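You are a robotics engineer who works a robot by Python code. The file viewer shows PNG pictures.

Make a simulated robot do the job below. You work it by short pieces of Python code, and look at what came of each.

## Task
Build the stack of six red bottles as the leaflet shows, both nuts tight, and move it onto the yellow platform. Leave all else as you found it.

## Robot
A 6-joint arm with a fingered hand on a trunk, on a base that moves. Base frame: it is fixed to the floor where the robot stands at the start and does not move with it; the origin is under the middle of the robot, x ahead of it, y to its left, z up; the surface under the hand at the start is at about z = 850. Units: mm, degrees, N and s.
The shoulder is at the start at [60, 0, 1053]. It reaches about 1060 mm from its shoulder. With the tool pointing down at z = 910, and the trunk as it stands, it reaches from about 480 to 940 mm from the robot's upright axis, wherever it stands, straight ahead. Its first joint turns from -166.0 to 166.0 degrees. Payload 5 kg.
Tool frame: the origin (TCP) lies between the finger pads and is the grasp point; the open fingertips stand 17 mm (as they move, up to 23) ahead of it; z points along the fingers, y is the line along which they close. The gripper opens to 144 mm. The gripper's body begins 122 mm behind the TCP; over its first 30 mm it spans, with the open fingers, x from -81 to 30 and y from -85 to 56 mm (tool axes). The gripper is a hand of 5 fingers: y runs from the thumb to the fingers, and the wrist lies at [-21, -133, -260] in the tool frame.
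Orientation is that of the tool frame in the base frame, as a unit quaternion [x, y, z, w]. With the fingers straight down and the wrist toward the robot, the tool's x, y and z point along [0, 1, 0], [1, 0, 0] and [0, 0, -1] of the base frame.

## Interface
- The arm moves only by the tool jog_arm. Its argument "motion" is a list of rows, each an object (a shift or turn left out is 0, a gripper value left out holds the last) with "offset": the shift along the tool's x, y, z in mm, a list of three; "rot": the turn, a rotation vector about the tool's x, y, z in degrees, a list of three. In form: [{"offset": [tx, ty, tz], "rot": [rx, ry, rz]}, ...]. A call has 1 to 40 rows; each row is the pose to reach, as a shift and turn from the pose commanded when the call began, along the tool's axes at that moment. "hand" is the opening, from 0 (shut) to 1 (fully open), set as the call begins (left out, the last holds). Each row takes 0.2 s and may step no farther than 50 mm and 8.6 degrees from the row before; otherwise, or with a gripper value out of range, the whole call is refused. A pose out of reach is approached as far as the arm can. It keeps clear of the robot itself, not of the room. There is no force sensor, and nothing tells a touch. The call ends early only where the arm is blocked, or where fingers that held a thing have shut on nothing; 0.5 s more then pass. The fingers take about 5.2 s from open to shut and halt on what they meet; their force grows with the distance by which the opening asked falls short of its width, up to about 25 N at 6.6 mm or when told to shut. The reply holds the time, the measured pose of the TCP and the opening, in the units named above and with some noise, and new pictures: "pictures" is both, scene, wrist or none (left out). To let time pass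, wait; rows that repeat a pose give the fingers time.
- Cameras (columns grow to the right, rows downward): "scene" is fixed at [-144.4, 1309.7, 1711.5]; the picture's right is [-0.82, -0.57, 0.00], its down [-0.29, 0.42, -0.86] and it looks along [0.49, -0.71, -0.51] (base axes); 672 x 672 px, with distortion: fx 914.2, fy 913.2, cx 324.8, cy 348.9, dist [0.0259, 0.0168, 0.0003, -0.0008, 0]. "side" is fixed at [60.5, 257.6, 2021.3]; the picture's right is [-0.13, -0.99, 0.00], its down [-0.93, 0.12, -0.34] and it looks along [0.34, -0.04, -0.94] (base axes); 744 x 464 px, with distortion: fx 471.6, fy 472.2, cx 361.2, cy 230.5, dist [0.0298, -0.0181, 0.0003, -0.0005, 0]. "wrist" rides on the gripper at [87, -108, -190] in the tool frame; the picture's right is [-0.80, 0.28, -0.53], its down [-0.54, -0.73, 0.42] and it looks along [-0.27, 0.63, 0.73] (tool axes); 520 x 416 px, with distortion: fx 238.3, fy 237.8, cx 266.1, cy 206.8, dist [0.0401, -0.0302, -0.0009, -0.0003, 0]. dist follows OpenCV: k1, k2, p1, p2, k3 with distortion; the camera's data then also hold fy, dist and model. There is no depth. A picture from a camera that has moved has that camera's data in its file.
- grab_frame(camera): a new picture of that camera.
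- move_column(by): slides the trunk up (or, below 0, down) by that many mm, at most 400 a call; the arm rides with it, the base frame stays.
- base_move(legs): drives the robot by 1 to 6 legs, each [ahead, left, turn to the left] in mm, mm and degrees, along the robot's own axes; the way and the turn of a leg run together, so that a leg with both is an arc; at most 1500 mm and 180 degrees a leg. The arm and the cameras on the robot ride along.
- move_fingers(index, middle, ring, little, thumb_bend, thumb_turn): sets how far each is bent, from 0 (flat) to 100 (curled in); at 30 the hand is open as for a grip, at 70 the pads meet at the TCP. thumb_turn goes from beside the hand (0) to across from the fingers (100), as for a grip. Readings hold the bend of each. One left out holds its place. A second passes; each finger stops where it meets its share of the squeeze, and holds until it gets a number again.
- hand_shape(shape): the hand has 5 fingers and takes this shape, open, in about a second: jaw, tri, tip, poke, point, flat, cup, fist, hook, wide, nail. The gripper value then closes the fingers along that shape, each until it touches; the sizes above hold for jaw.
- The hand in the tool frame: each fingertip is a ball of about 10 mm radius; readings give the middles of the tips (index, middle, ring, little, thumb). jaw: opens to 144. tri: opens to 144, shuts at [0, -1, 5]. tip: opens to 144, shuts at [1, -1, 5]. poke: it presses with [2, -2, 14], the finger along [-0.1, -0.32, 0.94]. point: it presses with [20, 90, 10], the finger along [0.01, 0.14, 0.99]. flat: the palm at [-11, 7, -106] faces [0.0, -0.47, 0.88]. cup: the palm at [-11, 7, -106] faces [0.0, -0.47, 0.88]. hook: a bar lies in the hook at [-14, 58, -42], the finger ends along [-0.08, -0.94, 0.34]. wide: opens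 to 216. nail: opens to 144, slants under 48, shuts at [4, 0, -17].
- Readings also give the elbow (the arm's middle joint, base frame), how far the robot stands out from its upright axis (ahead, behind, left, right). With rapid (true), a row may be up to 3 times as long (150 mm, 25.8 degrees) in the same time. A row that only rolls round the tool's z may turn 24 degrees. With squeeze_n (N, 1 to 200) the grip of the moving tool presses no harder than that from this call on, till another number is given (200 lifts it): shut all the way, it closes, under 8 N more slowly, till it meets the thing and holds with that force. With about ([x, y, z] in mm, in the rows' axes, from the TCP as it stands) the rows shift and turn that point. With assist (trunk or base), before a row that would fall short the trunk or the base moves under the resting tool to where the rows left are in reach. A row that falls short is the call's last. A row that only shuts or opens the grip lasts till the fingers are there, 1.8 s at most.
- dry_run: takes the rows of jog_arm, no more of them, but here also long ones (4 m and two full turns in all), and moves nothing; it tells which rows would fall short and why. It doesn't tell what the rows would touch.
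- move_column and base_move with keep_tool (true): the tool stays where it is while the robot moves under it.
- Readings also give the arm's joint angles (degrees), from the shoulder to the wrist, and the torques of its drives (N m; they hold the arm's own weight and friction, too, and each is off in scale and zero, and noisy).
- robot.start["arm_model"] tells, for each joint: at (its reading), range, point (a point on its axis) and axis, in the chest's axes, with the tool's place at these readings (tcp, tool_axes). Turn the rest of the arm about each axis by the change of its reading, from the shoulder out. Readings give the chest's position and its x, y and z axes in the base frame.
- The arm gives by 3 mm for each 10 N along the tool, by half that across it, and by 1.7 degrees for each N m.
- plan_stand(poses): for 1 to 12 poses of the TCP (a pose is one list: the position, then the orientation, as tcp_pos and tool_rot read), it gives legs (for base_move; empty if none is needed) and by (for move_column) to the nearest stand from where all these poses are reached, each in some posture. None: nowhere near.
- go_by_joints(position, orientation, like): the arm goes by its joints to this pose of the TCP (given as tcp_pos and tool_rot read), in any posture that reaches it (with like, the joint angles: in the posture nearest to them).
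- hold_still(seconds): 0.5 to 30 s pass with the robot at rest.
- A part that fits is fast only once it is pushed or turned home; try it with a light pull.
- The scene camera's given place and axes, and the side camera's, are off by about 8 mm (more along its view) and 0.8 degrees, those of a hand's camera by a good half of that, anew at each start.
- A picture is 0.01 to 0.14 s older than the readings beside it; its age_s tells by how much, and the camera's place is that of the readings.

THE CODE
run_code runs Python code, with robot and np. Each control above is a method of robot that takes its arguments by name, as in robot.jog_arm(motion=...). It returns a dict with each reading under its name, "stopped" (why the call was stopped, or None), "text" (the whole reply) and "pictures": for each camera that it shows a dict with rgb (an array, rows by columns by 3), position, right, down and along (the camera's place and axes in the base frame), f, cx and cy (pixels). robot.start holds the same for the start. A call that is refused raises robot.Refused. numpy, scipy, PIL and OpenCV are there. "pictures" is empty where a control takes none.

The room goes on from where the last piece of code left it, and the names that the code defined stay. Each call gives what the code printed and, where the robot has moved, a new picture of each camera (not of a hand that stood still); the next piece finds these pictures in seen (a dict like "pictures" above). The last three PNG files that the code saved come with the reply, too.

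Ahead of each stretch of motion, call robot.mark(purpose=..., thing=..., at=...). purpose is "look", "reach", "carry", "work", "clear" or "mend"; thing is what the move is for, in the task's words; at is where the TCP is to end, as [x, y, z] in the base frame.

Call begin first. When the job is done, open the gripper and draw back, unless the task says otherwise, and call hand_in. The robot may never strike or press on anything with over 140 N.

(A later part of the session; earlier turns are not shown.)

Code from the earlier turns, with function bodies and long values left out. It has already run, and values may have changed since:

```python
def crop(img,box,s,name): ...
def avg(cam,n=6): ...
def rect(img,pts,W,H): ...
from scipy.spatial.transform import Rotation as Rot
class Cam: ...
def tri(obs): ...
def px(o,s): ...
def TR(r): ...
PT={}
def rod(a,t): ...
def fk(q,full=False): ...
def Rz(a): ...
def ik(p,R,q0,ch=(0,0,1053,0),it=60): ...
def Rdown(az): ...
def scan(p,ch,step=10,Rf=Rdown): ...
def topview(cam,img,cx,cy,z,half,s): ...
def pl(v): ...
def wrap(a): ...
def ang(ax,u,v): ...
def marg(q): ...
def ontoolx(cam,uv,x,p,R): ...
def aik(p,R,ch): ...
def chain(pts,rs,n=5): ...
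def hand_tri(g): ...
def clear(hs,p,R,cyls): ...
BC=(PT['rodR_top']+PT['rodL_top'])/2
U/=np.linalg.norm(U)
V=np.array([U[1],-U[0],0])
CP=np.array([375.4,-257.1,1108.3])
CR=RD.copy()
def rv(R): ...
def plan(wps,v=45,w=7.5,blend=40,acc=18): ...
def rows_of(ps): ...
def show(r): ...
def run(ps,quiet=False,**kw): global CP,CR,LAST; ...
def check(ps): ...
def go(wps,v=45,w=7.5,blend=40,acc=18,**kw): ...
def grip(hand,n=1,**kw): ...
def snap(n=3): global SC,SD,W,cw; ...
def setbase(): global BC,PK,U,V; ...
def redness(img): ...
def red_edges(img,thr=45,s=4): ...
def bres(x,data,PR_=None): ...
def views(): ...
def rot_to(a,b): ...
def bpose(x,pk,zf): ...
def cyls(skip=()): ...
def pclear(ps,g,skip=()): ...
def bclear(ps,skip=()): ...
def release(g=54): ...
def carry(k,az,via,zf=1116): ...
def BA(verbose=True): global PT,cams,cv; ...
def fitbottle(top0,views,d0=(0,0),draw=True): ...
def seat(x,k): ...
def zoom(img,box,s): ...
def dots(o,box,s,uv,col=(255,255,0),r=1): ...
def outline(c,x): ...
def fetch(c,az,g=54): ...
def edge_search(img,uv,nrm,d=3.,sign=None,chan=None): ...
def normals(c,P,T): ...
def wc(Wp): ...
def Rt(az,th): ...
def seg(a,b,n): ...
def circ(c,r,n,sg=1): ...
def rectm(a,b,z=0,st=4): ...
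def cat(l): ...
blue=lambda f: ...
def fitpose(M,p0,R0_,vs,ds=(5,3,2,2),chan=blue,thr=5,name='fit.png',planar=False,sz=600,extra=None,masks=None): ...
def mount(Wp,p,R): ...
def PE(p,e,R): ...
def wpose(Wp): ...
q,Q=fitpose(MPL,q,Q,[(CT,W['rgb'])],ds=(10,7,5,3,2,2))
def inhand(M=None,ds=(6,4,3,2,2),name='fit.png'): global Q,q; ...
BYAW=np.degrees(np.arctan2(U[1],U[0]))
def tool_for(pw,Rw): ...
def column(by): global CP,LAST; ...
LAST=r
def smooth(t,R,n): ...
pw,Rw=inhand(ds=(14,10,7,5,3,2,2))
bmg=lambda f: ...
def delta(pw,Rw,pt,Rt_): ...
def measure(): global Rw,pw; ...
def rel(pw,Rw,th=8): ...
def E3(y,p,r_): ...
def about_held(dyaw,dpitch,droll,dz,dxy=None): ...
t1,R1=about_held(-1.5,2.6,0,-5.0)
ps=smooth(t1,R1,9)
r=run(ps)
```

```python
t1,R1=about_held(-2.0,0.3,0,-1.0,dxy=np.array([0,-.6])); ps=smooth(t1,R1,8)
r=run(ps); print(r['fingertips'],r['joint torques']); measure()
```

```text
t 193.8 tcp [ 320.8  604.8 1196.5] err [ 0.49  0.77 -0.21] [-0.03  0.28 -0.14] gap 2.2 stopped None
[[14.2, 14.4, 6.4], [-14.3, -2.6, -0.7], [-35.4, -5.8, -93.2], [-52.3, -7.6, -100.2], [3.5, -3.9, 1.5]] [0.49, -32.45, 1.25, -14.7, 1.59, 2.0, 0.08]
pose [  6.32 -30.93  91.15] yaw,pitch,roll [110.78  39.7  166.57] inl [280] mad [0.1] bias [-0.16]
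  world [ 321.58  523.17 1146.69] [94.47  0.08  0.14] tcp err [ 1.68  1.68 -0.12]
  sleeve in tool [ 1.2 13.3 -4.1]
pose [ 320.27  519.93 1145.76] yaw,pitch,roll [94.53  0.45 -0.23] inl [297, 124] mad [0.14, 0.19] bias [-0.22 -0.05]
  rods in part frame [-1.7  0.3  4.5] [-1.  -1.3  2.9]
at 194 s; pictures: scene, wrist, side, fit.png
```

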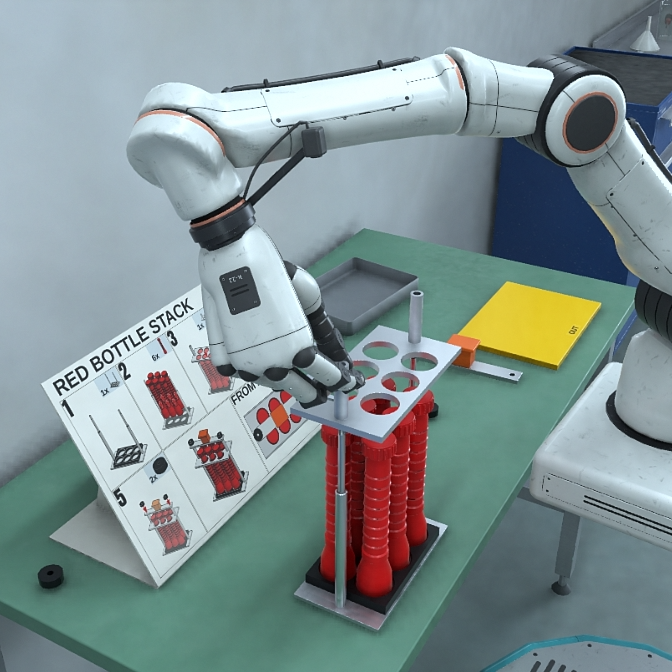

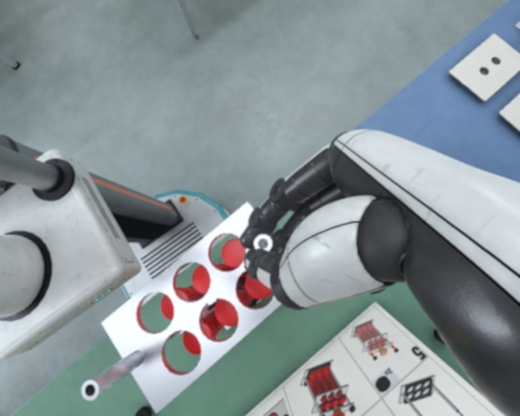

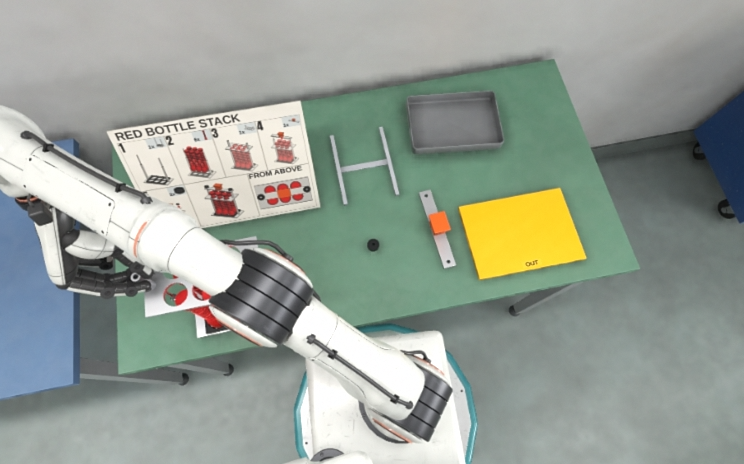

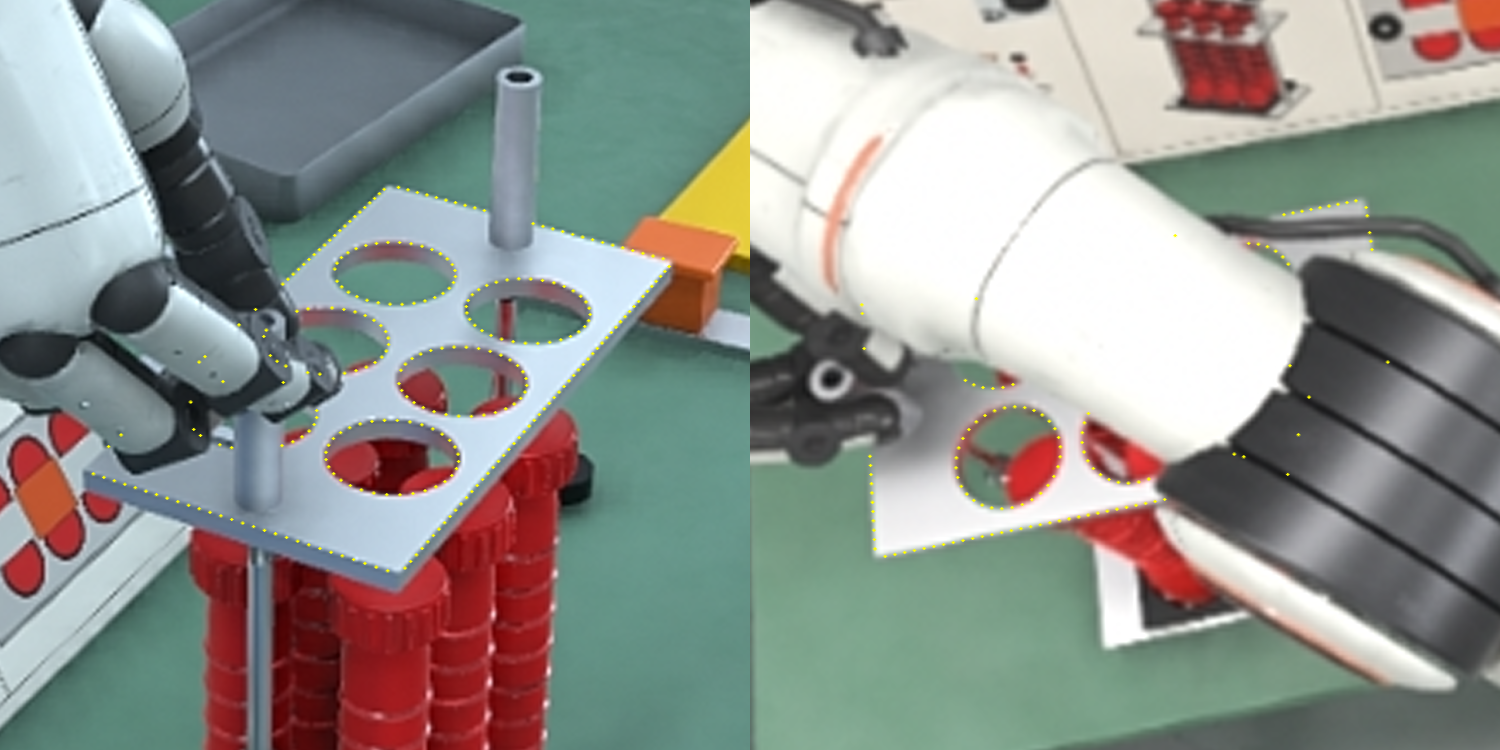

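```python
r=go([(CP+[0.4,-1.2,-5],CR,2),(CP+[0.5,-1.4,-36],CR)],v=5,acc=1.5); print(r['fingertips'],r['joint torques']); measure()
for t in [LAST['fingertips'][i] for i in(0,1,4)]: print(Q.T@(np.array(t)-q)-[94,0,0])
```

```text
t 196.2 tcp [ 320.1  602.2 1159.8] err [-0.71 -0.43 -0.91] [-0.09  0.31 -0.38] gap 2.1 stopped None
[[14.2, 14.4, 6.4], [-14.9, -3.3, -1.4], [-35.4, -5.8, -93.2], [-52.3, -7.6, -100.2], [3.5, -3.9, 1.5]] [0.0, -32.1, 1.35, -14.16, 1.47, 1.94, 0.21]
pose [  3.66 -28.96  91.92] yaw,pitch,roll [109.51  40.98 165.51] inl [287] mad [0.11] bias [-0.15]
  world [ 321.62  523.81 1107.06] [95.08 -1.4  -0.12] tcp err [ 0.2   2.   -1.02]
  sleeve in tool [ 1.  13.7 -4.1]
pose [ 320.98  519.6  1107.31] yaw,pitch,roll [95.15 -1.13 -0.51] inl [279, 118] mad [0.13, 0.25] bias [-0.17 -0.07]
  rods in part frame [-0.7 -0.3 40.3] [ 0.   0.1 44. ]
[-9.7 13.6 44.9]
[ -9.9 -21.3  46.7]
[-16.8  -5.2  53.1]
at 196 s; pictures: scene, wrist, side, fit.png
```

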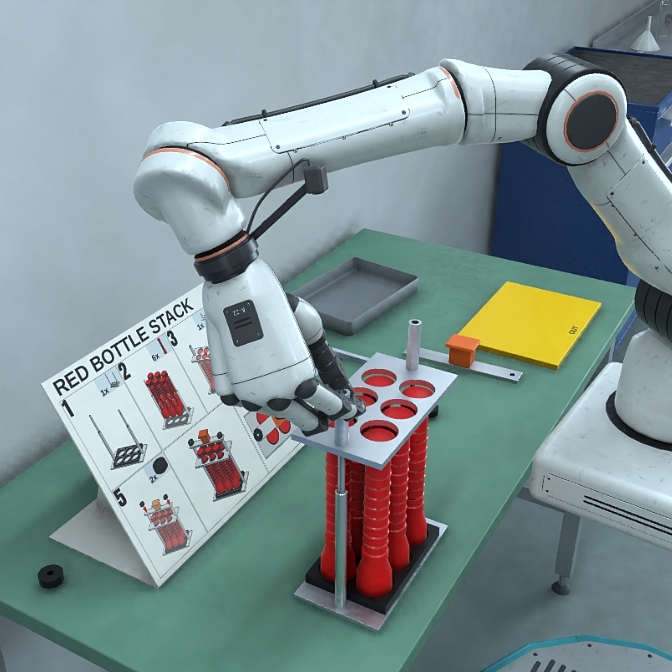

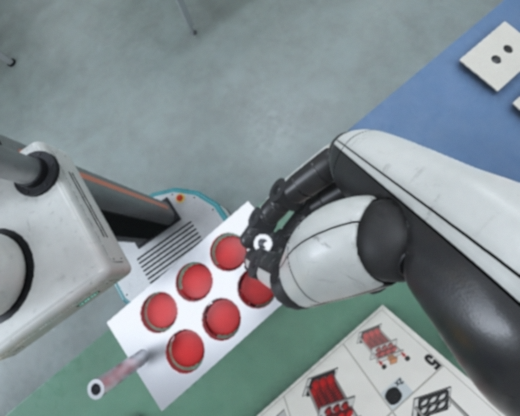

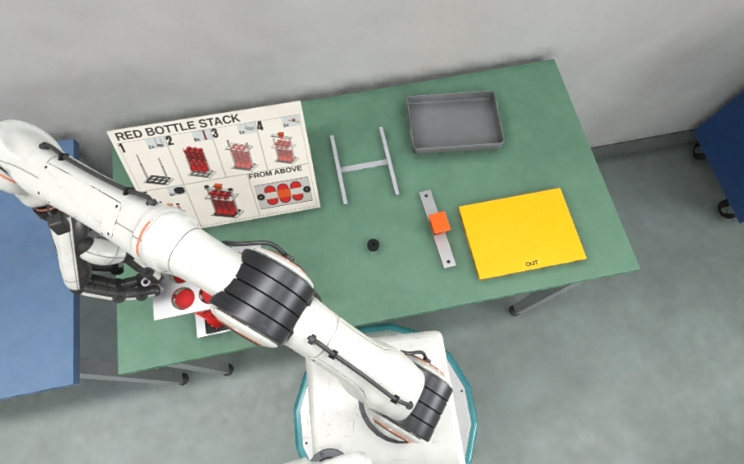

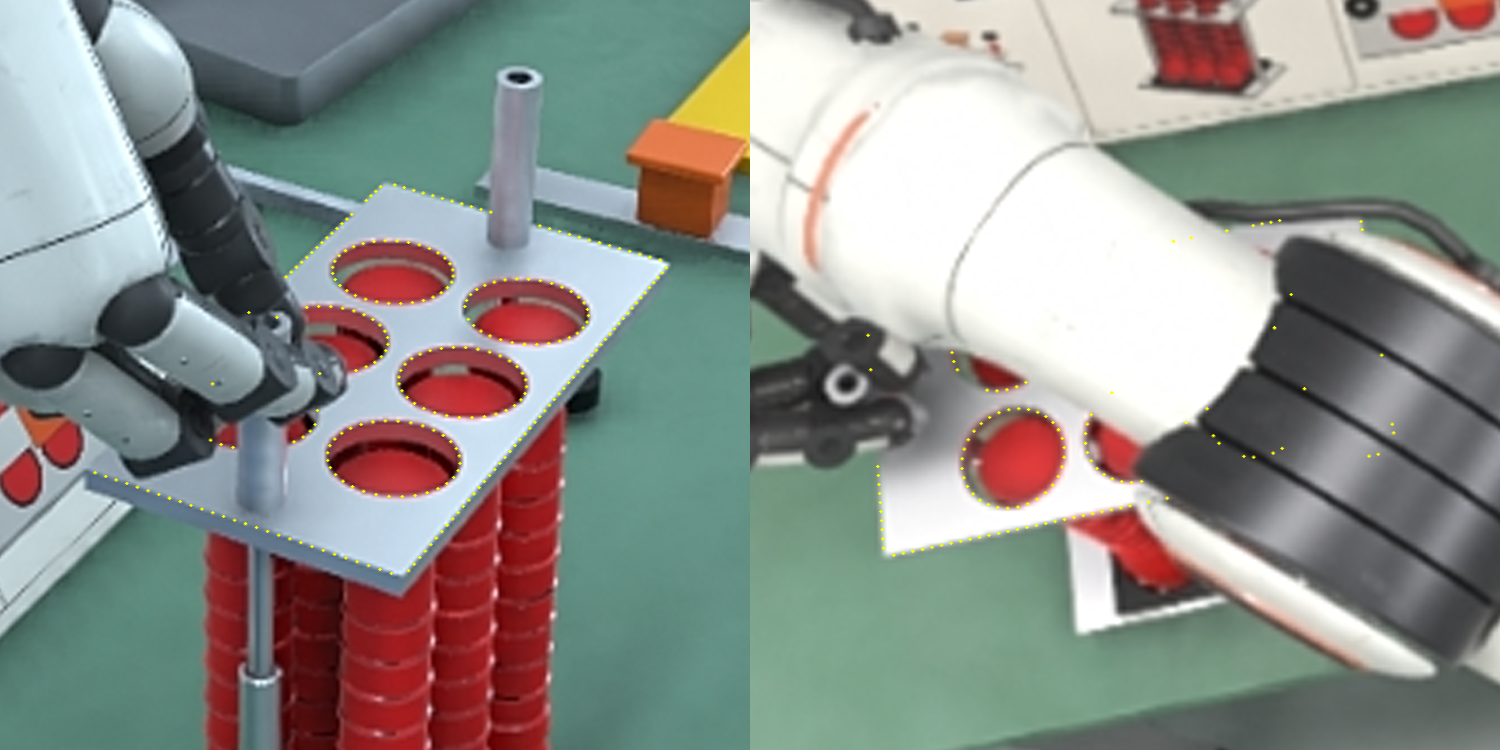

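```python
r=go([(CP+[0.3,-0.3,-46],CR)],v=5,acc=1.5); print(r['fingertips'],r['joint torques']); measure()
crop((255*(SC['rgb']/255.)**.7).astype(np.uint8),(280,360,410,520),7,'a.png')
crop((255*(W['rgb']/255.)**.6).astype(np.uint8),(215,195,315,295),9,'b.png')
```

```text
t 199.0 tcp [ 321.   602.  1115.6] err [-0.11 -0.33  0.89] [-0.09  0.31 -0.38] gap 2.1 stopped None
[[13.8, 15.3, 6.2], [-14.9, -3.3, -1.4], [-35.4, -5.8, -93.2], [-52.3, -7.6, -100.2], [3.5, -3.9, 1.5]] [0.79, -32.84, 1.19, -14.17, 1.29, 1.97, 0.18]
pose [  3.89 -28.61  91.7 ] yaw,pitch,roll [109.72  41.34 165.77] inl [181] mad [0.11] bias [-0.18]
  world [ 321.8   523.85 1061.46] [94.79 -1.75 -0.08] tcp err [ 0.42  1.99 -0.65]
  sleeve in tool [ 1.1 13.4 -4.6]
pose [ 321.43  519.46 1061.46] yaw,pitch,roll [94.85 -1.31 -0.52] inl [160, 73] mad [0.2, 0.46] bias [-0.15  0.01]
  rods in part frame [ 0.7  0.1 85.9] [ 1.4 -0.4 90.1]
at 199 s; pictures: scene, wrist, side, fit.png, a.png, b.png
```

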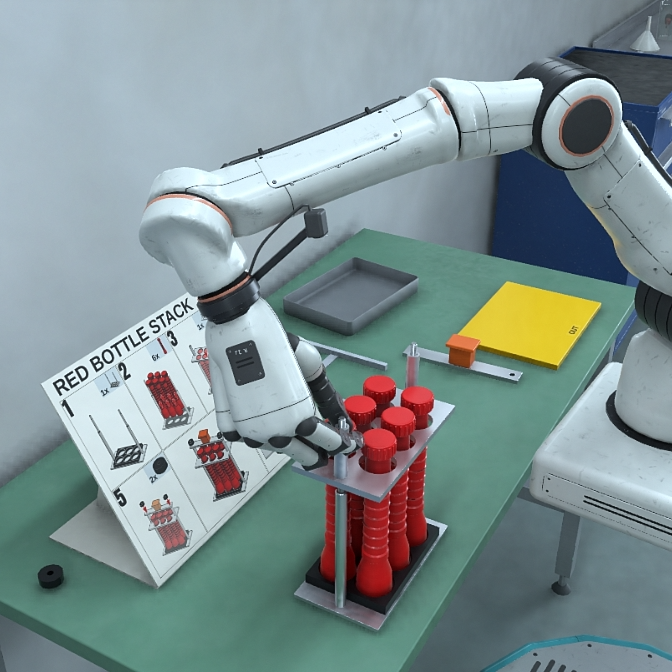

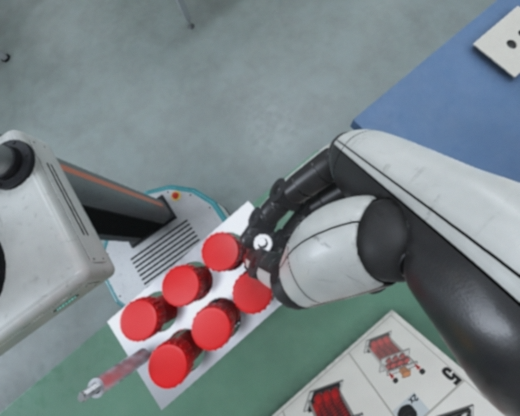

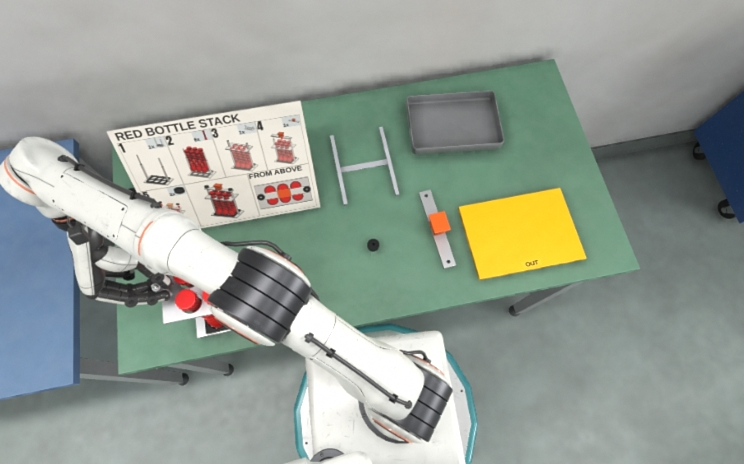

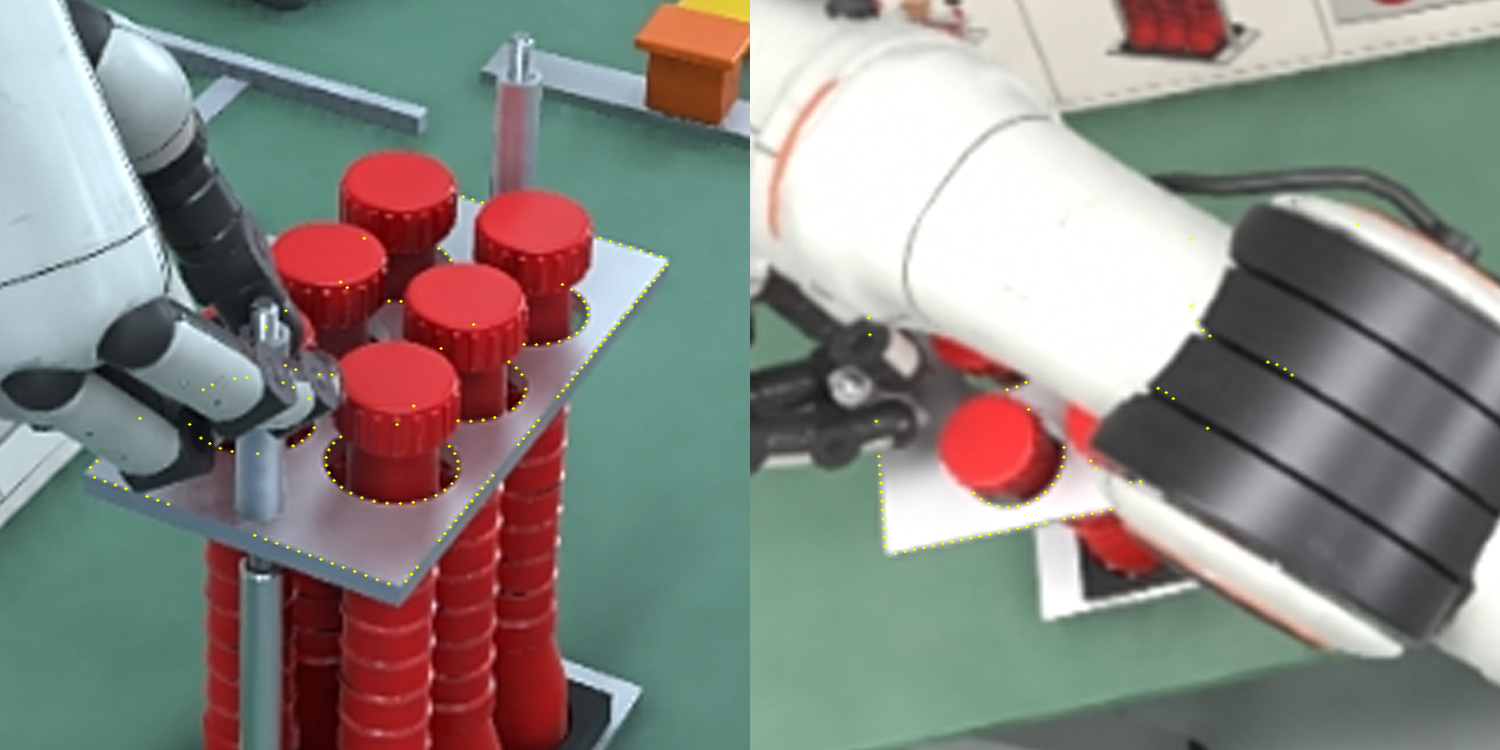

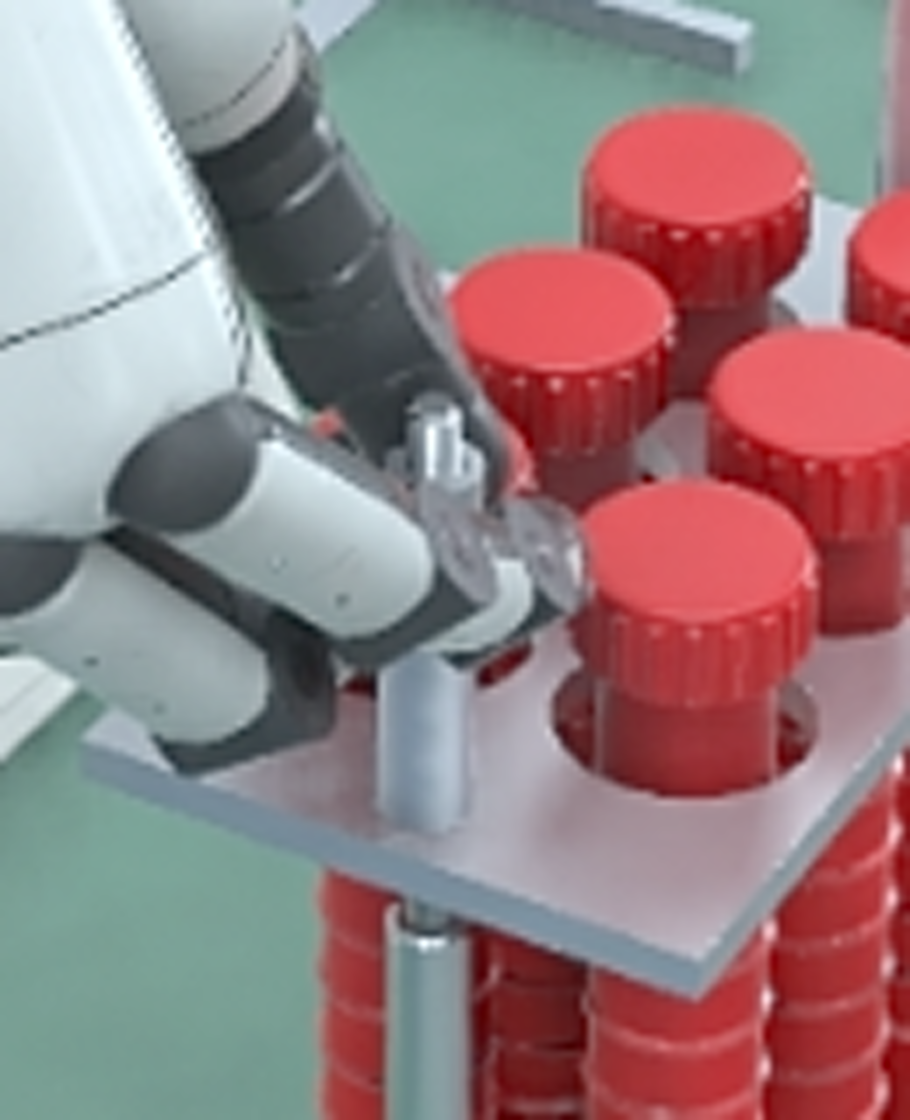

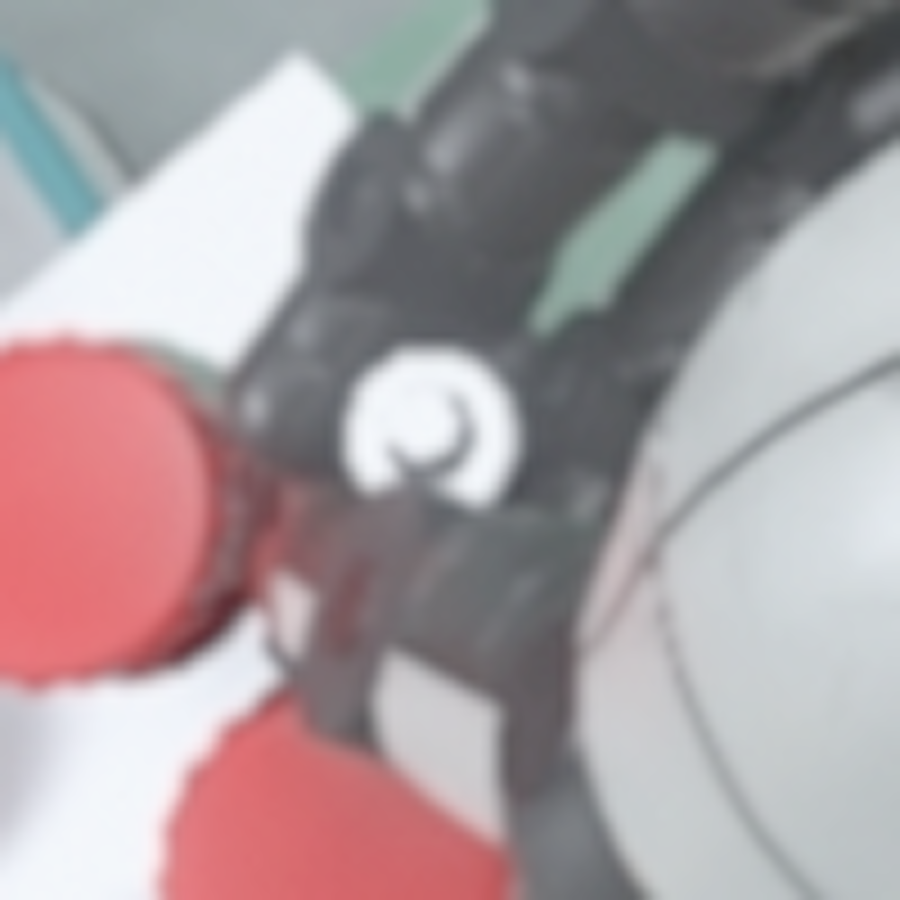

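```python
r=go([(CP+[0,0,-19.5],CR)],v=4,acc=1.5); print(r['fingertips'],r['joint torques']); measure()
assert pw[2]<1049
robot.mark(purpose='clear',thing='plate with six holes',at=(CP+[0,20,110]).tolist())
r=grip(28/144); print(r['fingertips']); measure()
for t in [LAST['fingertips'][i] for i in(0,1,4)]: print(Q.T@(np.array(t)-q)-[94,0,0])
crop((255*(SC['rgb']/255.)**.7).astype(np.uint8),(280,360,410,520),7,'a.png')
crop((255*(W['rgb']/255.)**.6).astype(np.uint8),(215,195,315,295),9,'b.png')
```

```text
t 200.8 tcp [ 320.9  601.6 1097.5] err [-0.21 -0.73  2.29] [ 0.05  0.41 -0.19] gap 2.1 stopped None
[[13.6, 14.8, 6.3], [-14.9, -3.3, -1.4], [-35.4, -5.8, -93.2], [-52.3, -7.6, -100.2], [3.5, -3.9, 1.5]] [0.42, -26.22, 0.44, -12.27, 0.86, 0.24, -0.3]
pose [  5.44 -31.44  90.45] yaw,pitch,roll [109.9   39.84 166.08] inl [154] mad [0.1] bias [-0.19]
  world [ 321.55  522.33 1048.32] [95.04 -0.38  0.24] tcp err [-0.13  2.01  2.84]
  sleeve in tool [ 1.5 12.8 -4.8]
pose [ 321.13  518.43 1047.9 ] yaw,pitch,roll [94.96  0.02  0.18] inl [145, 87] mad [0.18, 0.46] bias [-0.17 -0.09]
  rods in part frame [ -0.2   0.6 101.6] [  0.5   0.4 101.5]
t 202.3 tcp [ 324.6  601.4 1097.7] err [ 3.49 -0.93  2.49] [-0.08 -0.23 -0.45] gap 28.1 stopped None
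[[13.3, 31.7, 7.8], [-12.6, 14.6, 1.2], [-35.1, -10.1, -79.0], [-51.6, -11.6, -88.9], [1.1, -20.0, 3.1]]
pose [ 10.32 -29.13  89.45] yaw,pitch,roll [109.11  39.77 165.45] inl [155] mad [0.1] bias [-0.18]
  world [ 321.4   522.45 1047.32] [95.47 -0.37 -0.42] tcp err [4.7  1.59 0.07]
  sleeve in tool [ 7.3 15.5 -5.6]
pose [ 319.5   518.68 1048.22] yaw,pitch,roll [95.45  0.03 -0.9 ] inl [128, 87] mad [0.18, 0.51] bias [-0.15 -0.03]
  rods in part frame [ -0.6  -3.6 101.3] [  0.1  -2.1 101.1]
[ 1.7 15.3 31.5]
[ -0.  -16.3  33.6]
[-29.8 -20.3  55.6]
at 202 s; pictures: scene, wrist, side, fit.png, a.png, b.png
```

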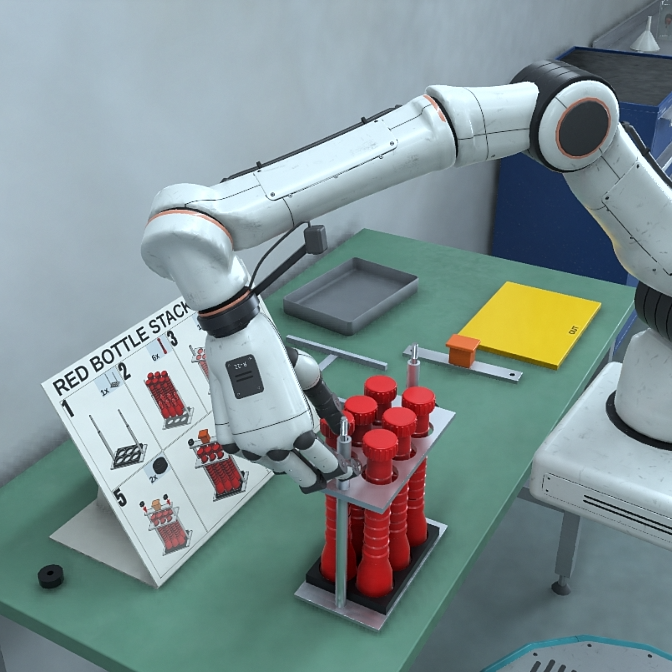

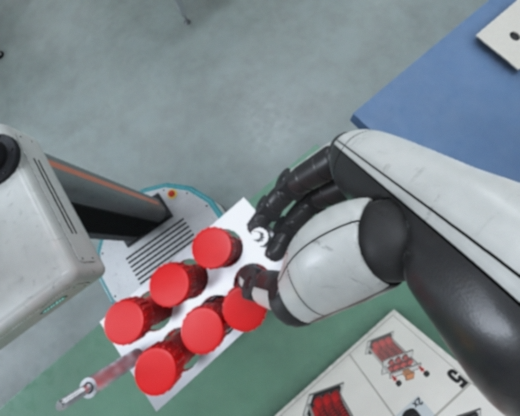

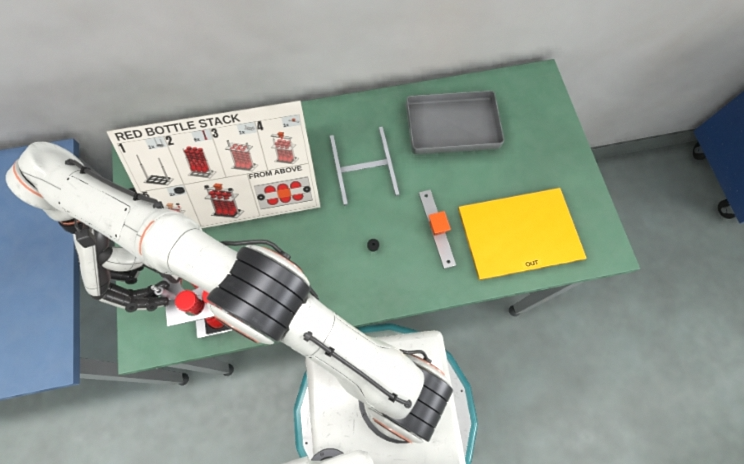

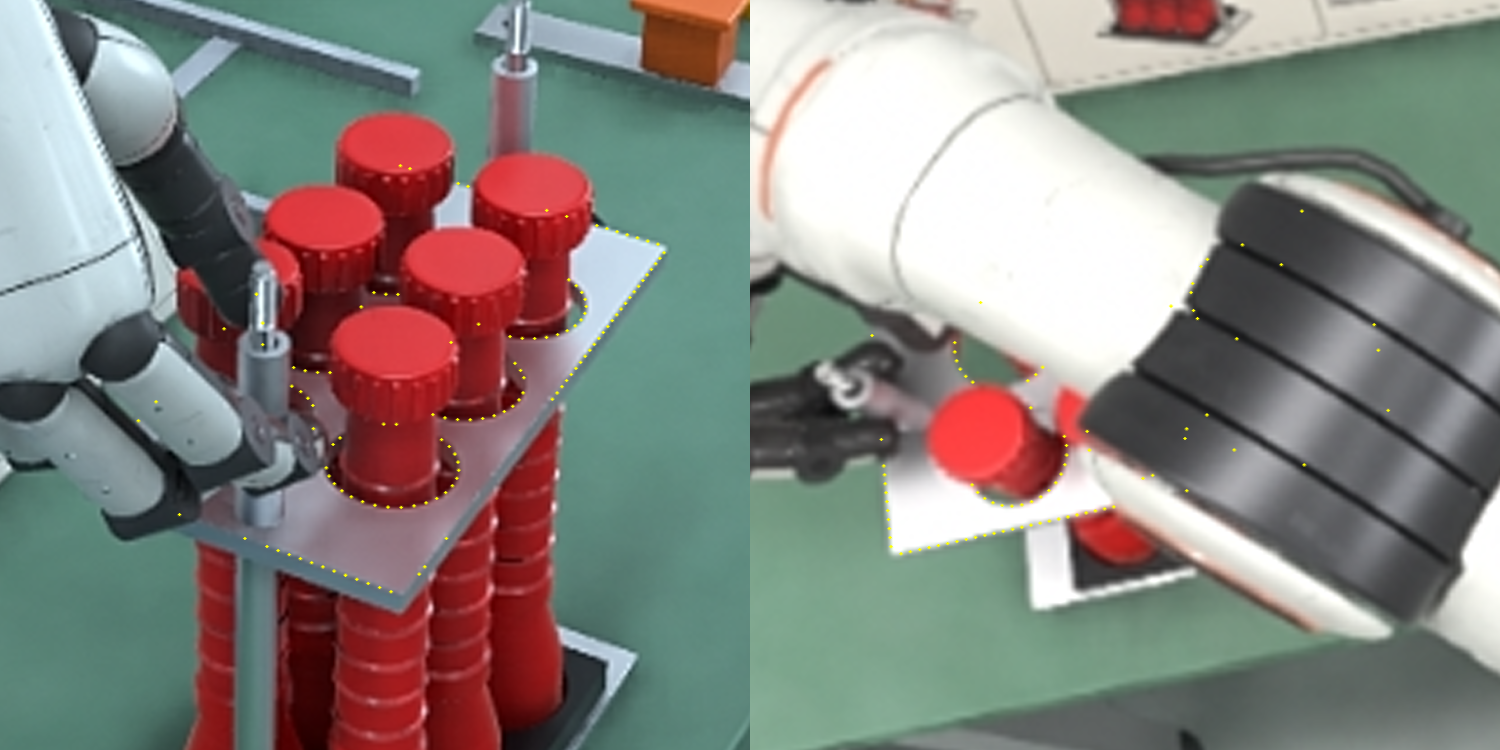

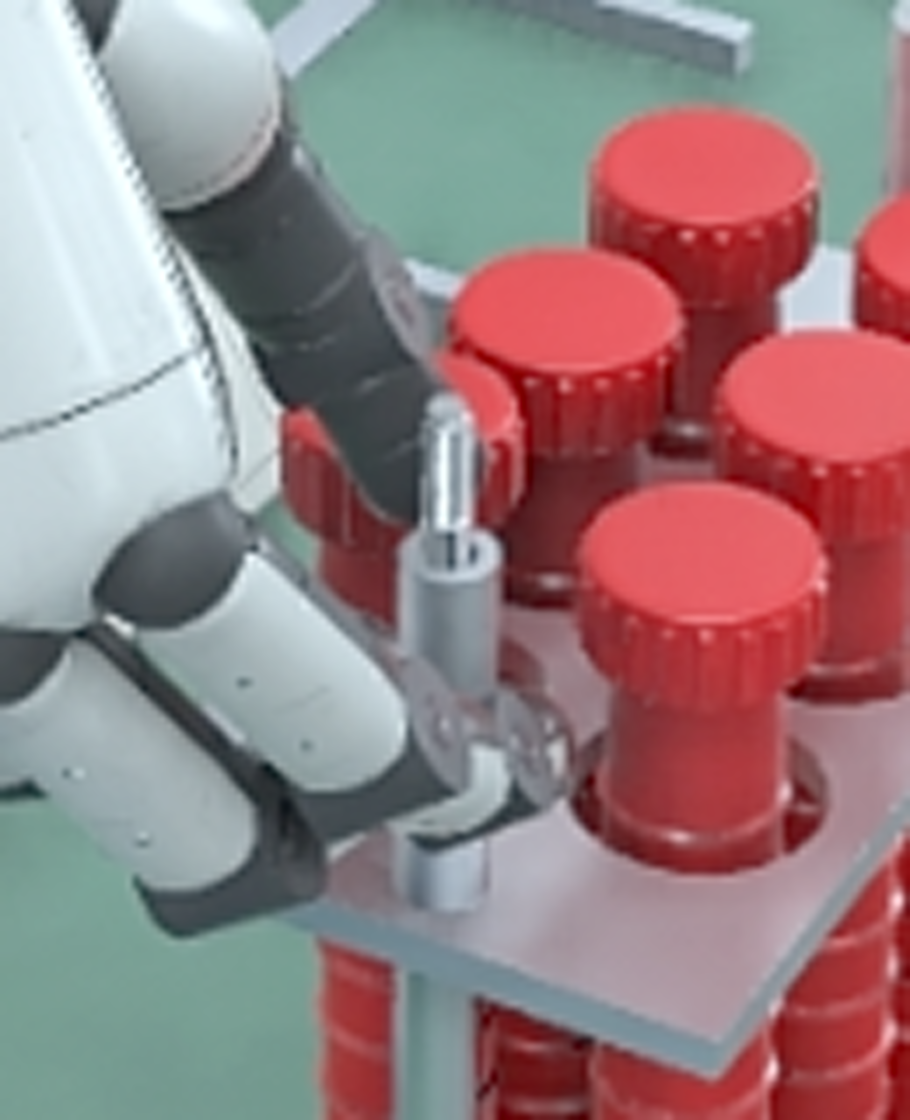

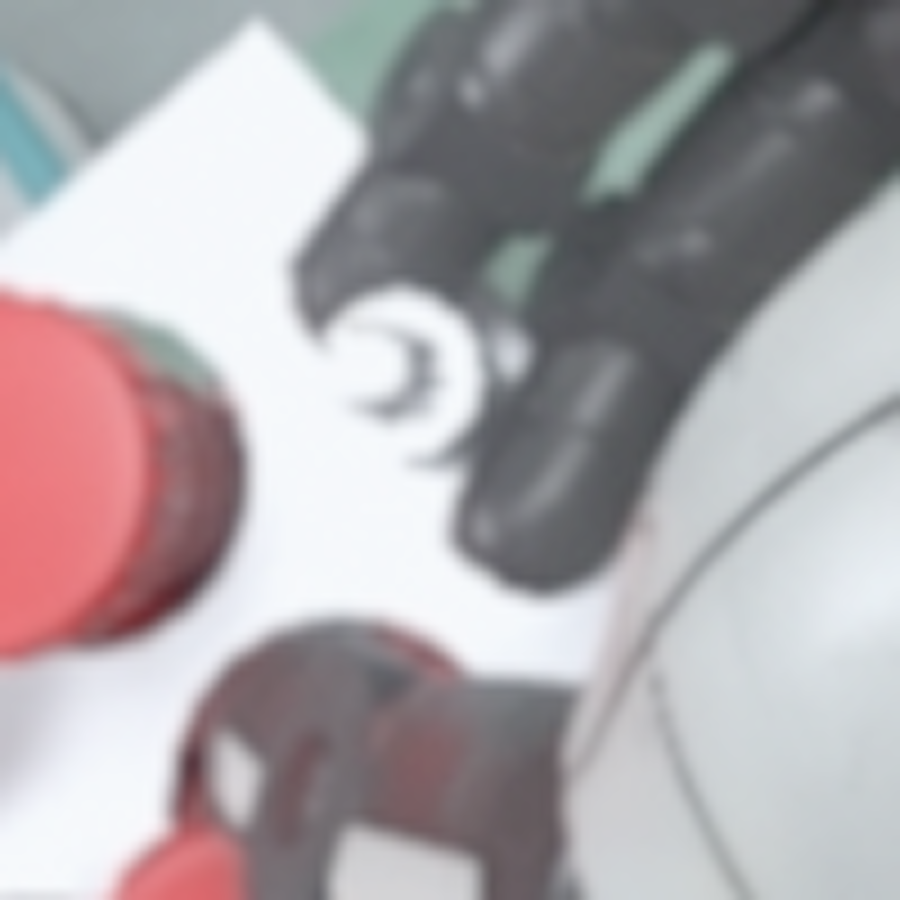

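```python
c0=CP.copy()
r=go([(c0+V*6+U*3+[0,0,5],CR,2),(c0+V*6+U*16+[0,0,7],CR)],v=3,acc=1.5); print(r['fingertips'],r['joint torques']); measure()
for t in [LAST['fingertips'][i] for i in(0,1,4)]: print(Q.T@(np.array(t)-q)-[94,0,0])
crop((255*(SC['rgb']/255.)**.7).astype(np.uint8),(280,360,410,520),7,'a.png')
crop((255*(W['rgb']/255.)**.6).astype(np.uint8),(215,195,315,295),9,'b.png')
```

```text
t 204.4 tcp [ 326.9  616.8 1100. ] err [ 1.2  -1.99 -2.21] [-0.15  0.21 -0.22] gap 27.1 stopped None
[[11.8, 22.8, 5.1], [-11.8, 24.4, 5.3], [-35.1, -9.5, -77.9], [-51.6, -11.6, -88.9], [0.2, -25.1, 4.2]] [0.4, -31.58, 0.64, -12.98, 1.26, 1.42, -0.08]
pose [  5.92 -38.86  98.92] yaw,pitch,roll [116.64  40.94 170.61] inl [172] mad [0.15] bias [-0.2]
  world [ 330.3   527.09 1047.3 ] [89.74 -0.26  0.24] tcp err [ 1.46  1.14 -2.95]
  sleeve in tool [-5.5  0.9  2.3]
pose [ 328.7   523.53 1047.67] yaw,pitch,roll [89.82 -0.01  0.46] inl [152, 64] mad [0.19, 0.53] bias [-0.11 -0.04]
  rods in part frame [ -5.7  17.  101.7] [ -4.2   0.1 101.8]
[ 7.1 26.5 41.4]
[16.1  7.7 30.1]
[-20.7  -9.   61.2]
at 207 s; pictures: scene, wrist, side, fit.png, a.png, b.png
```

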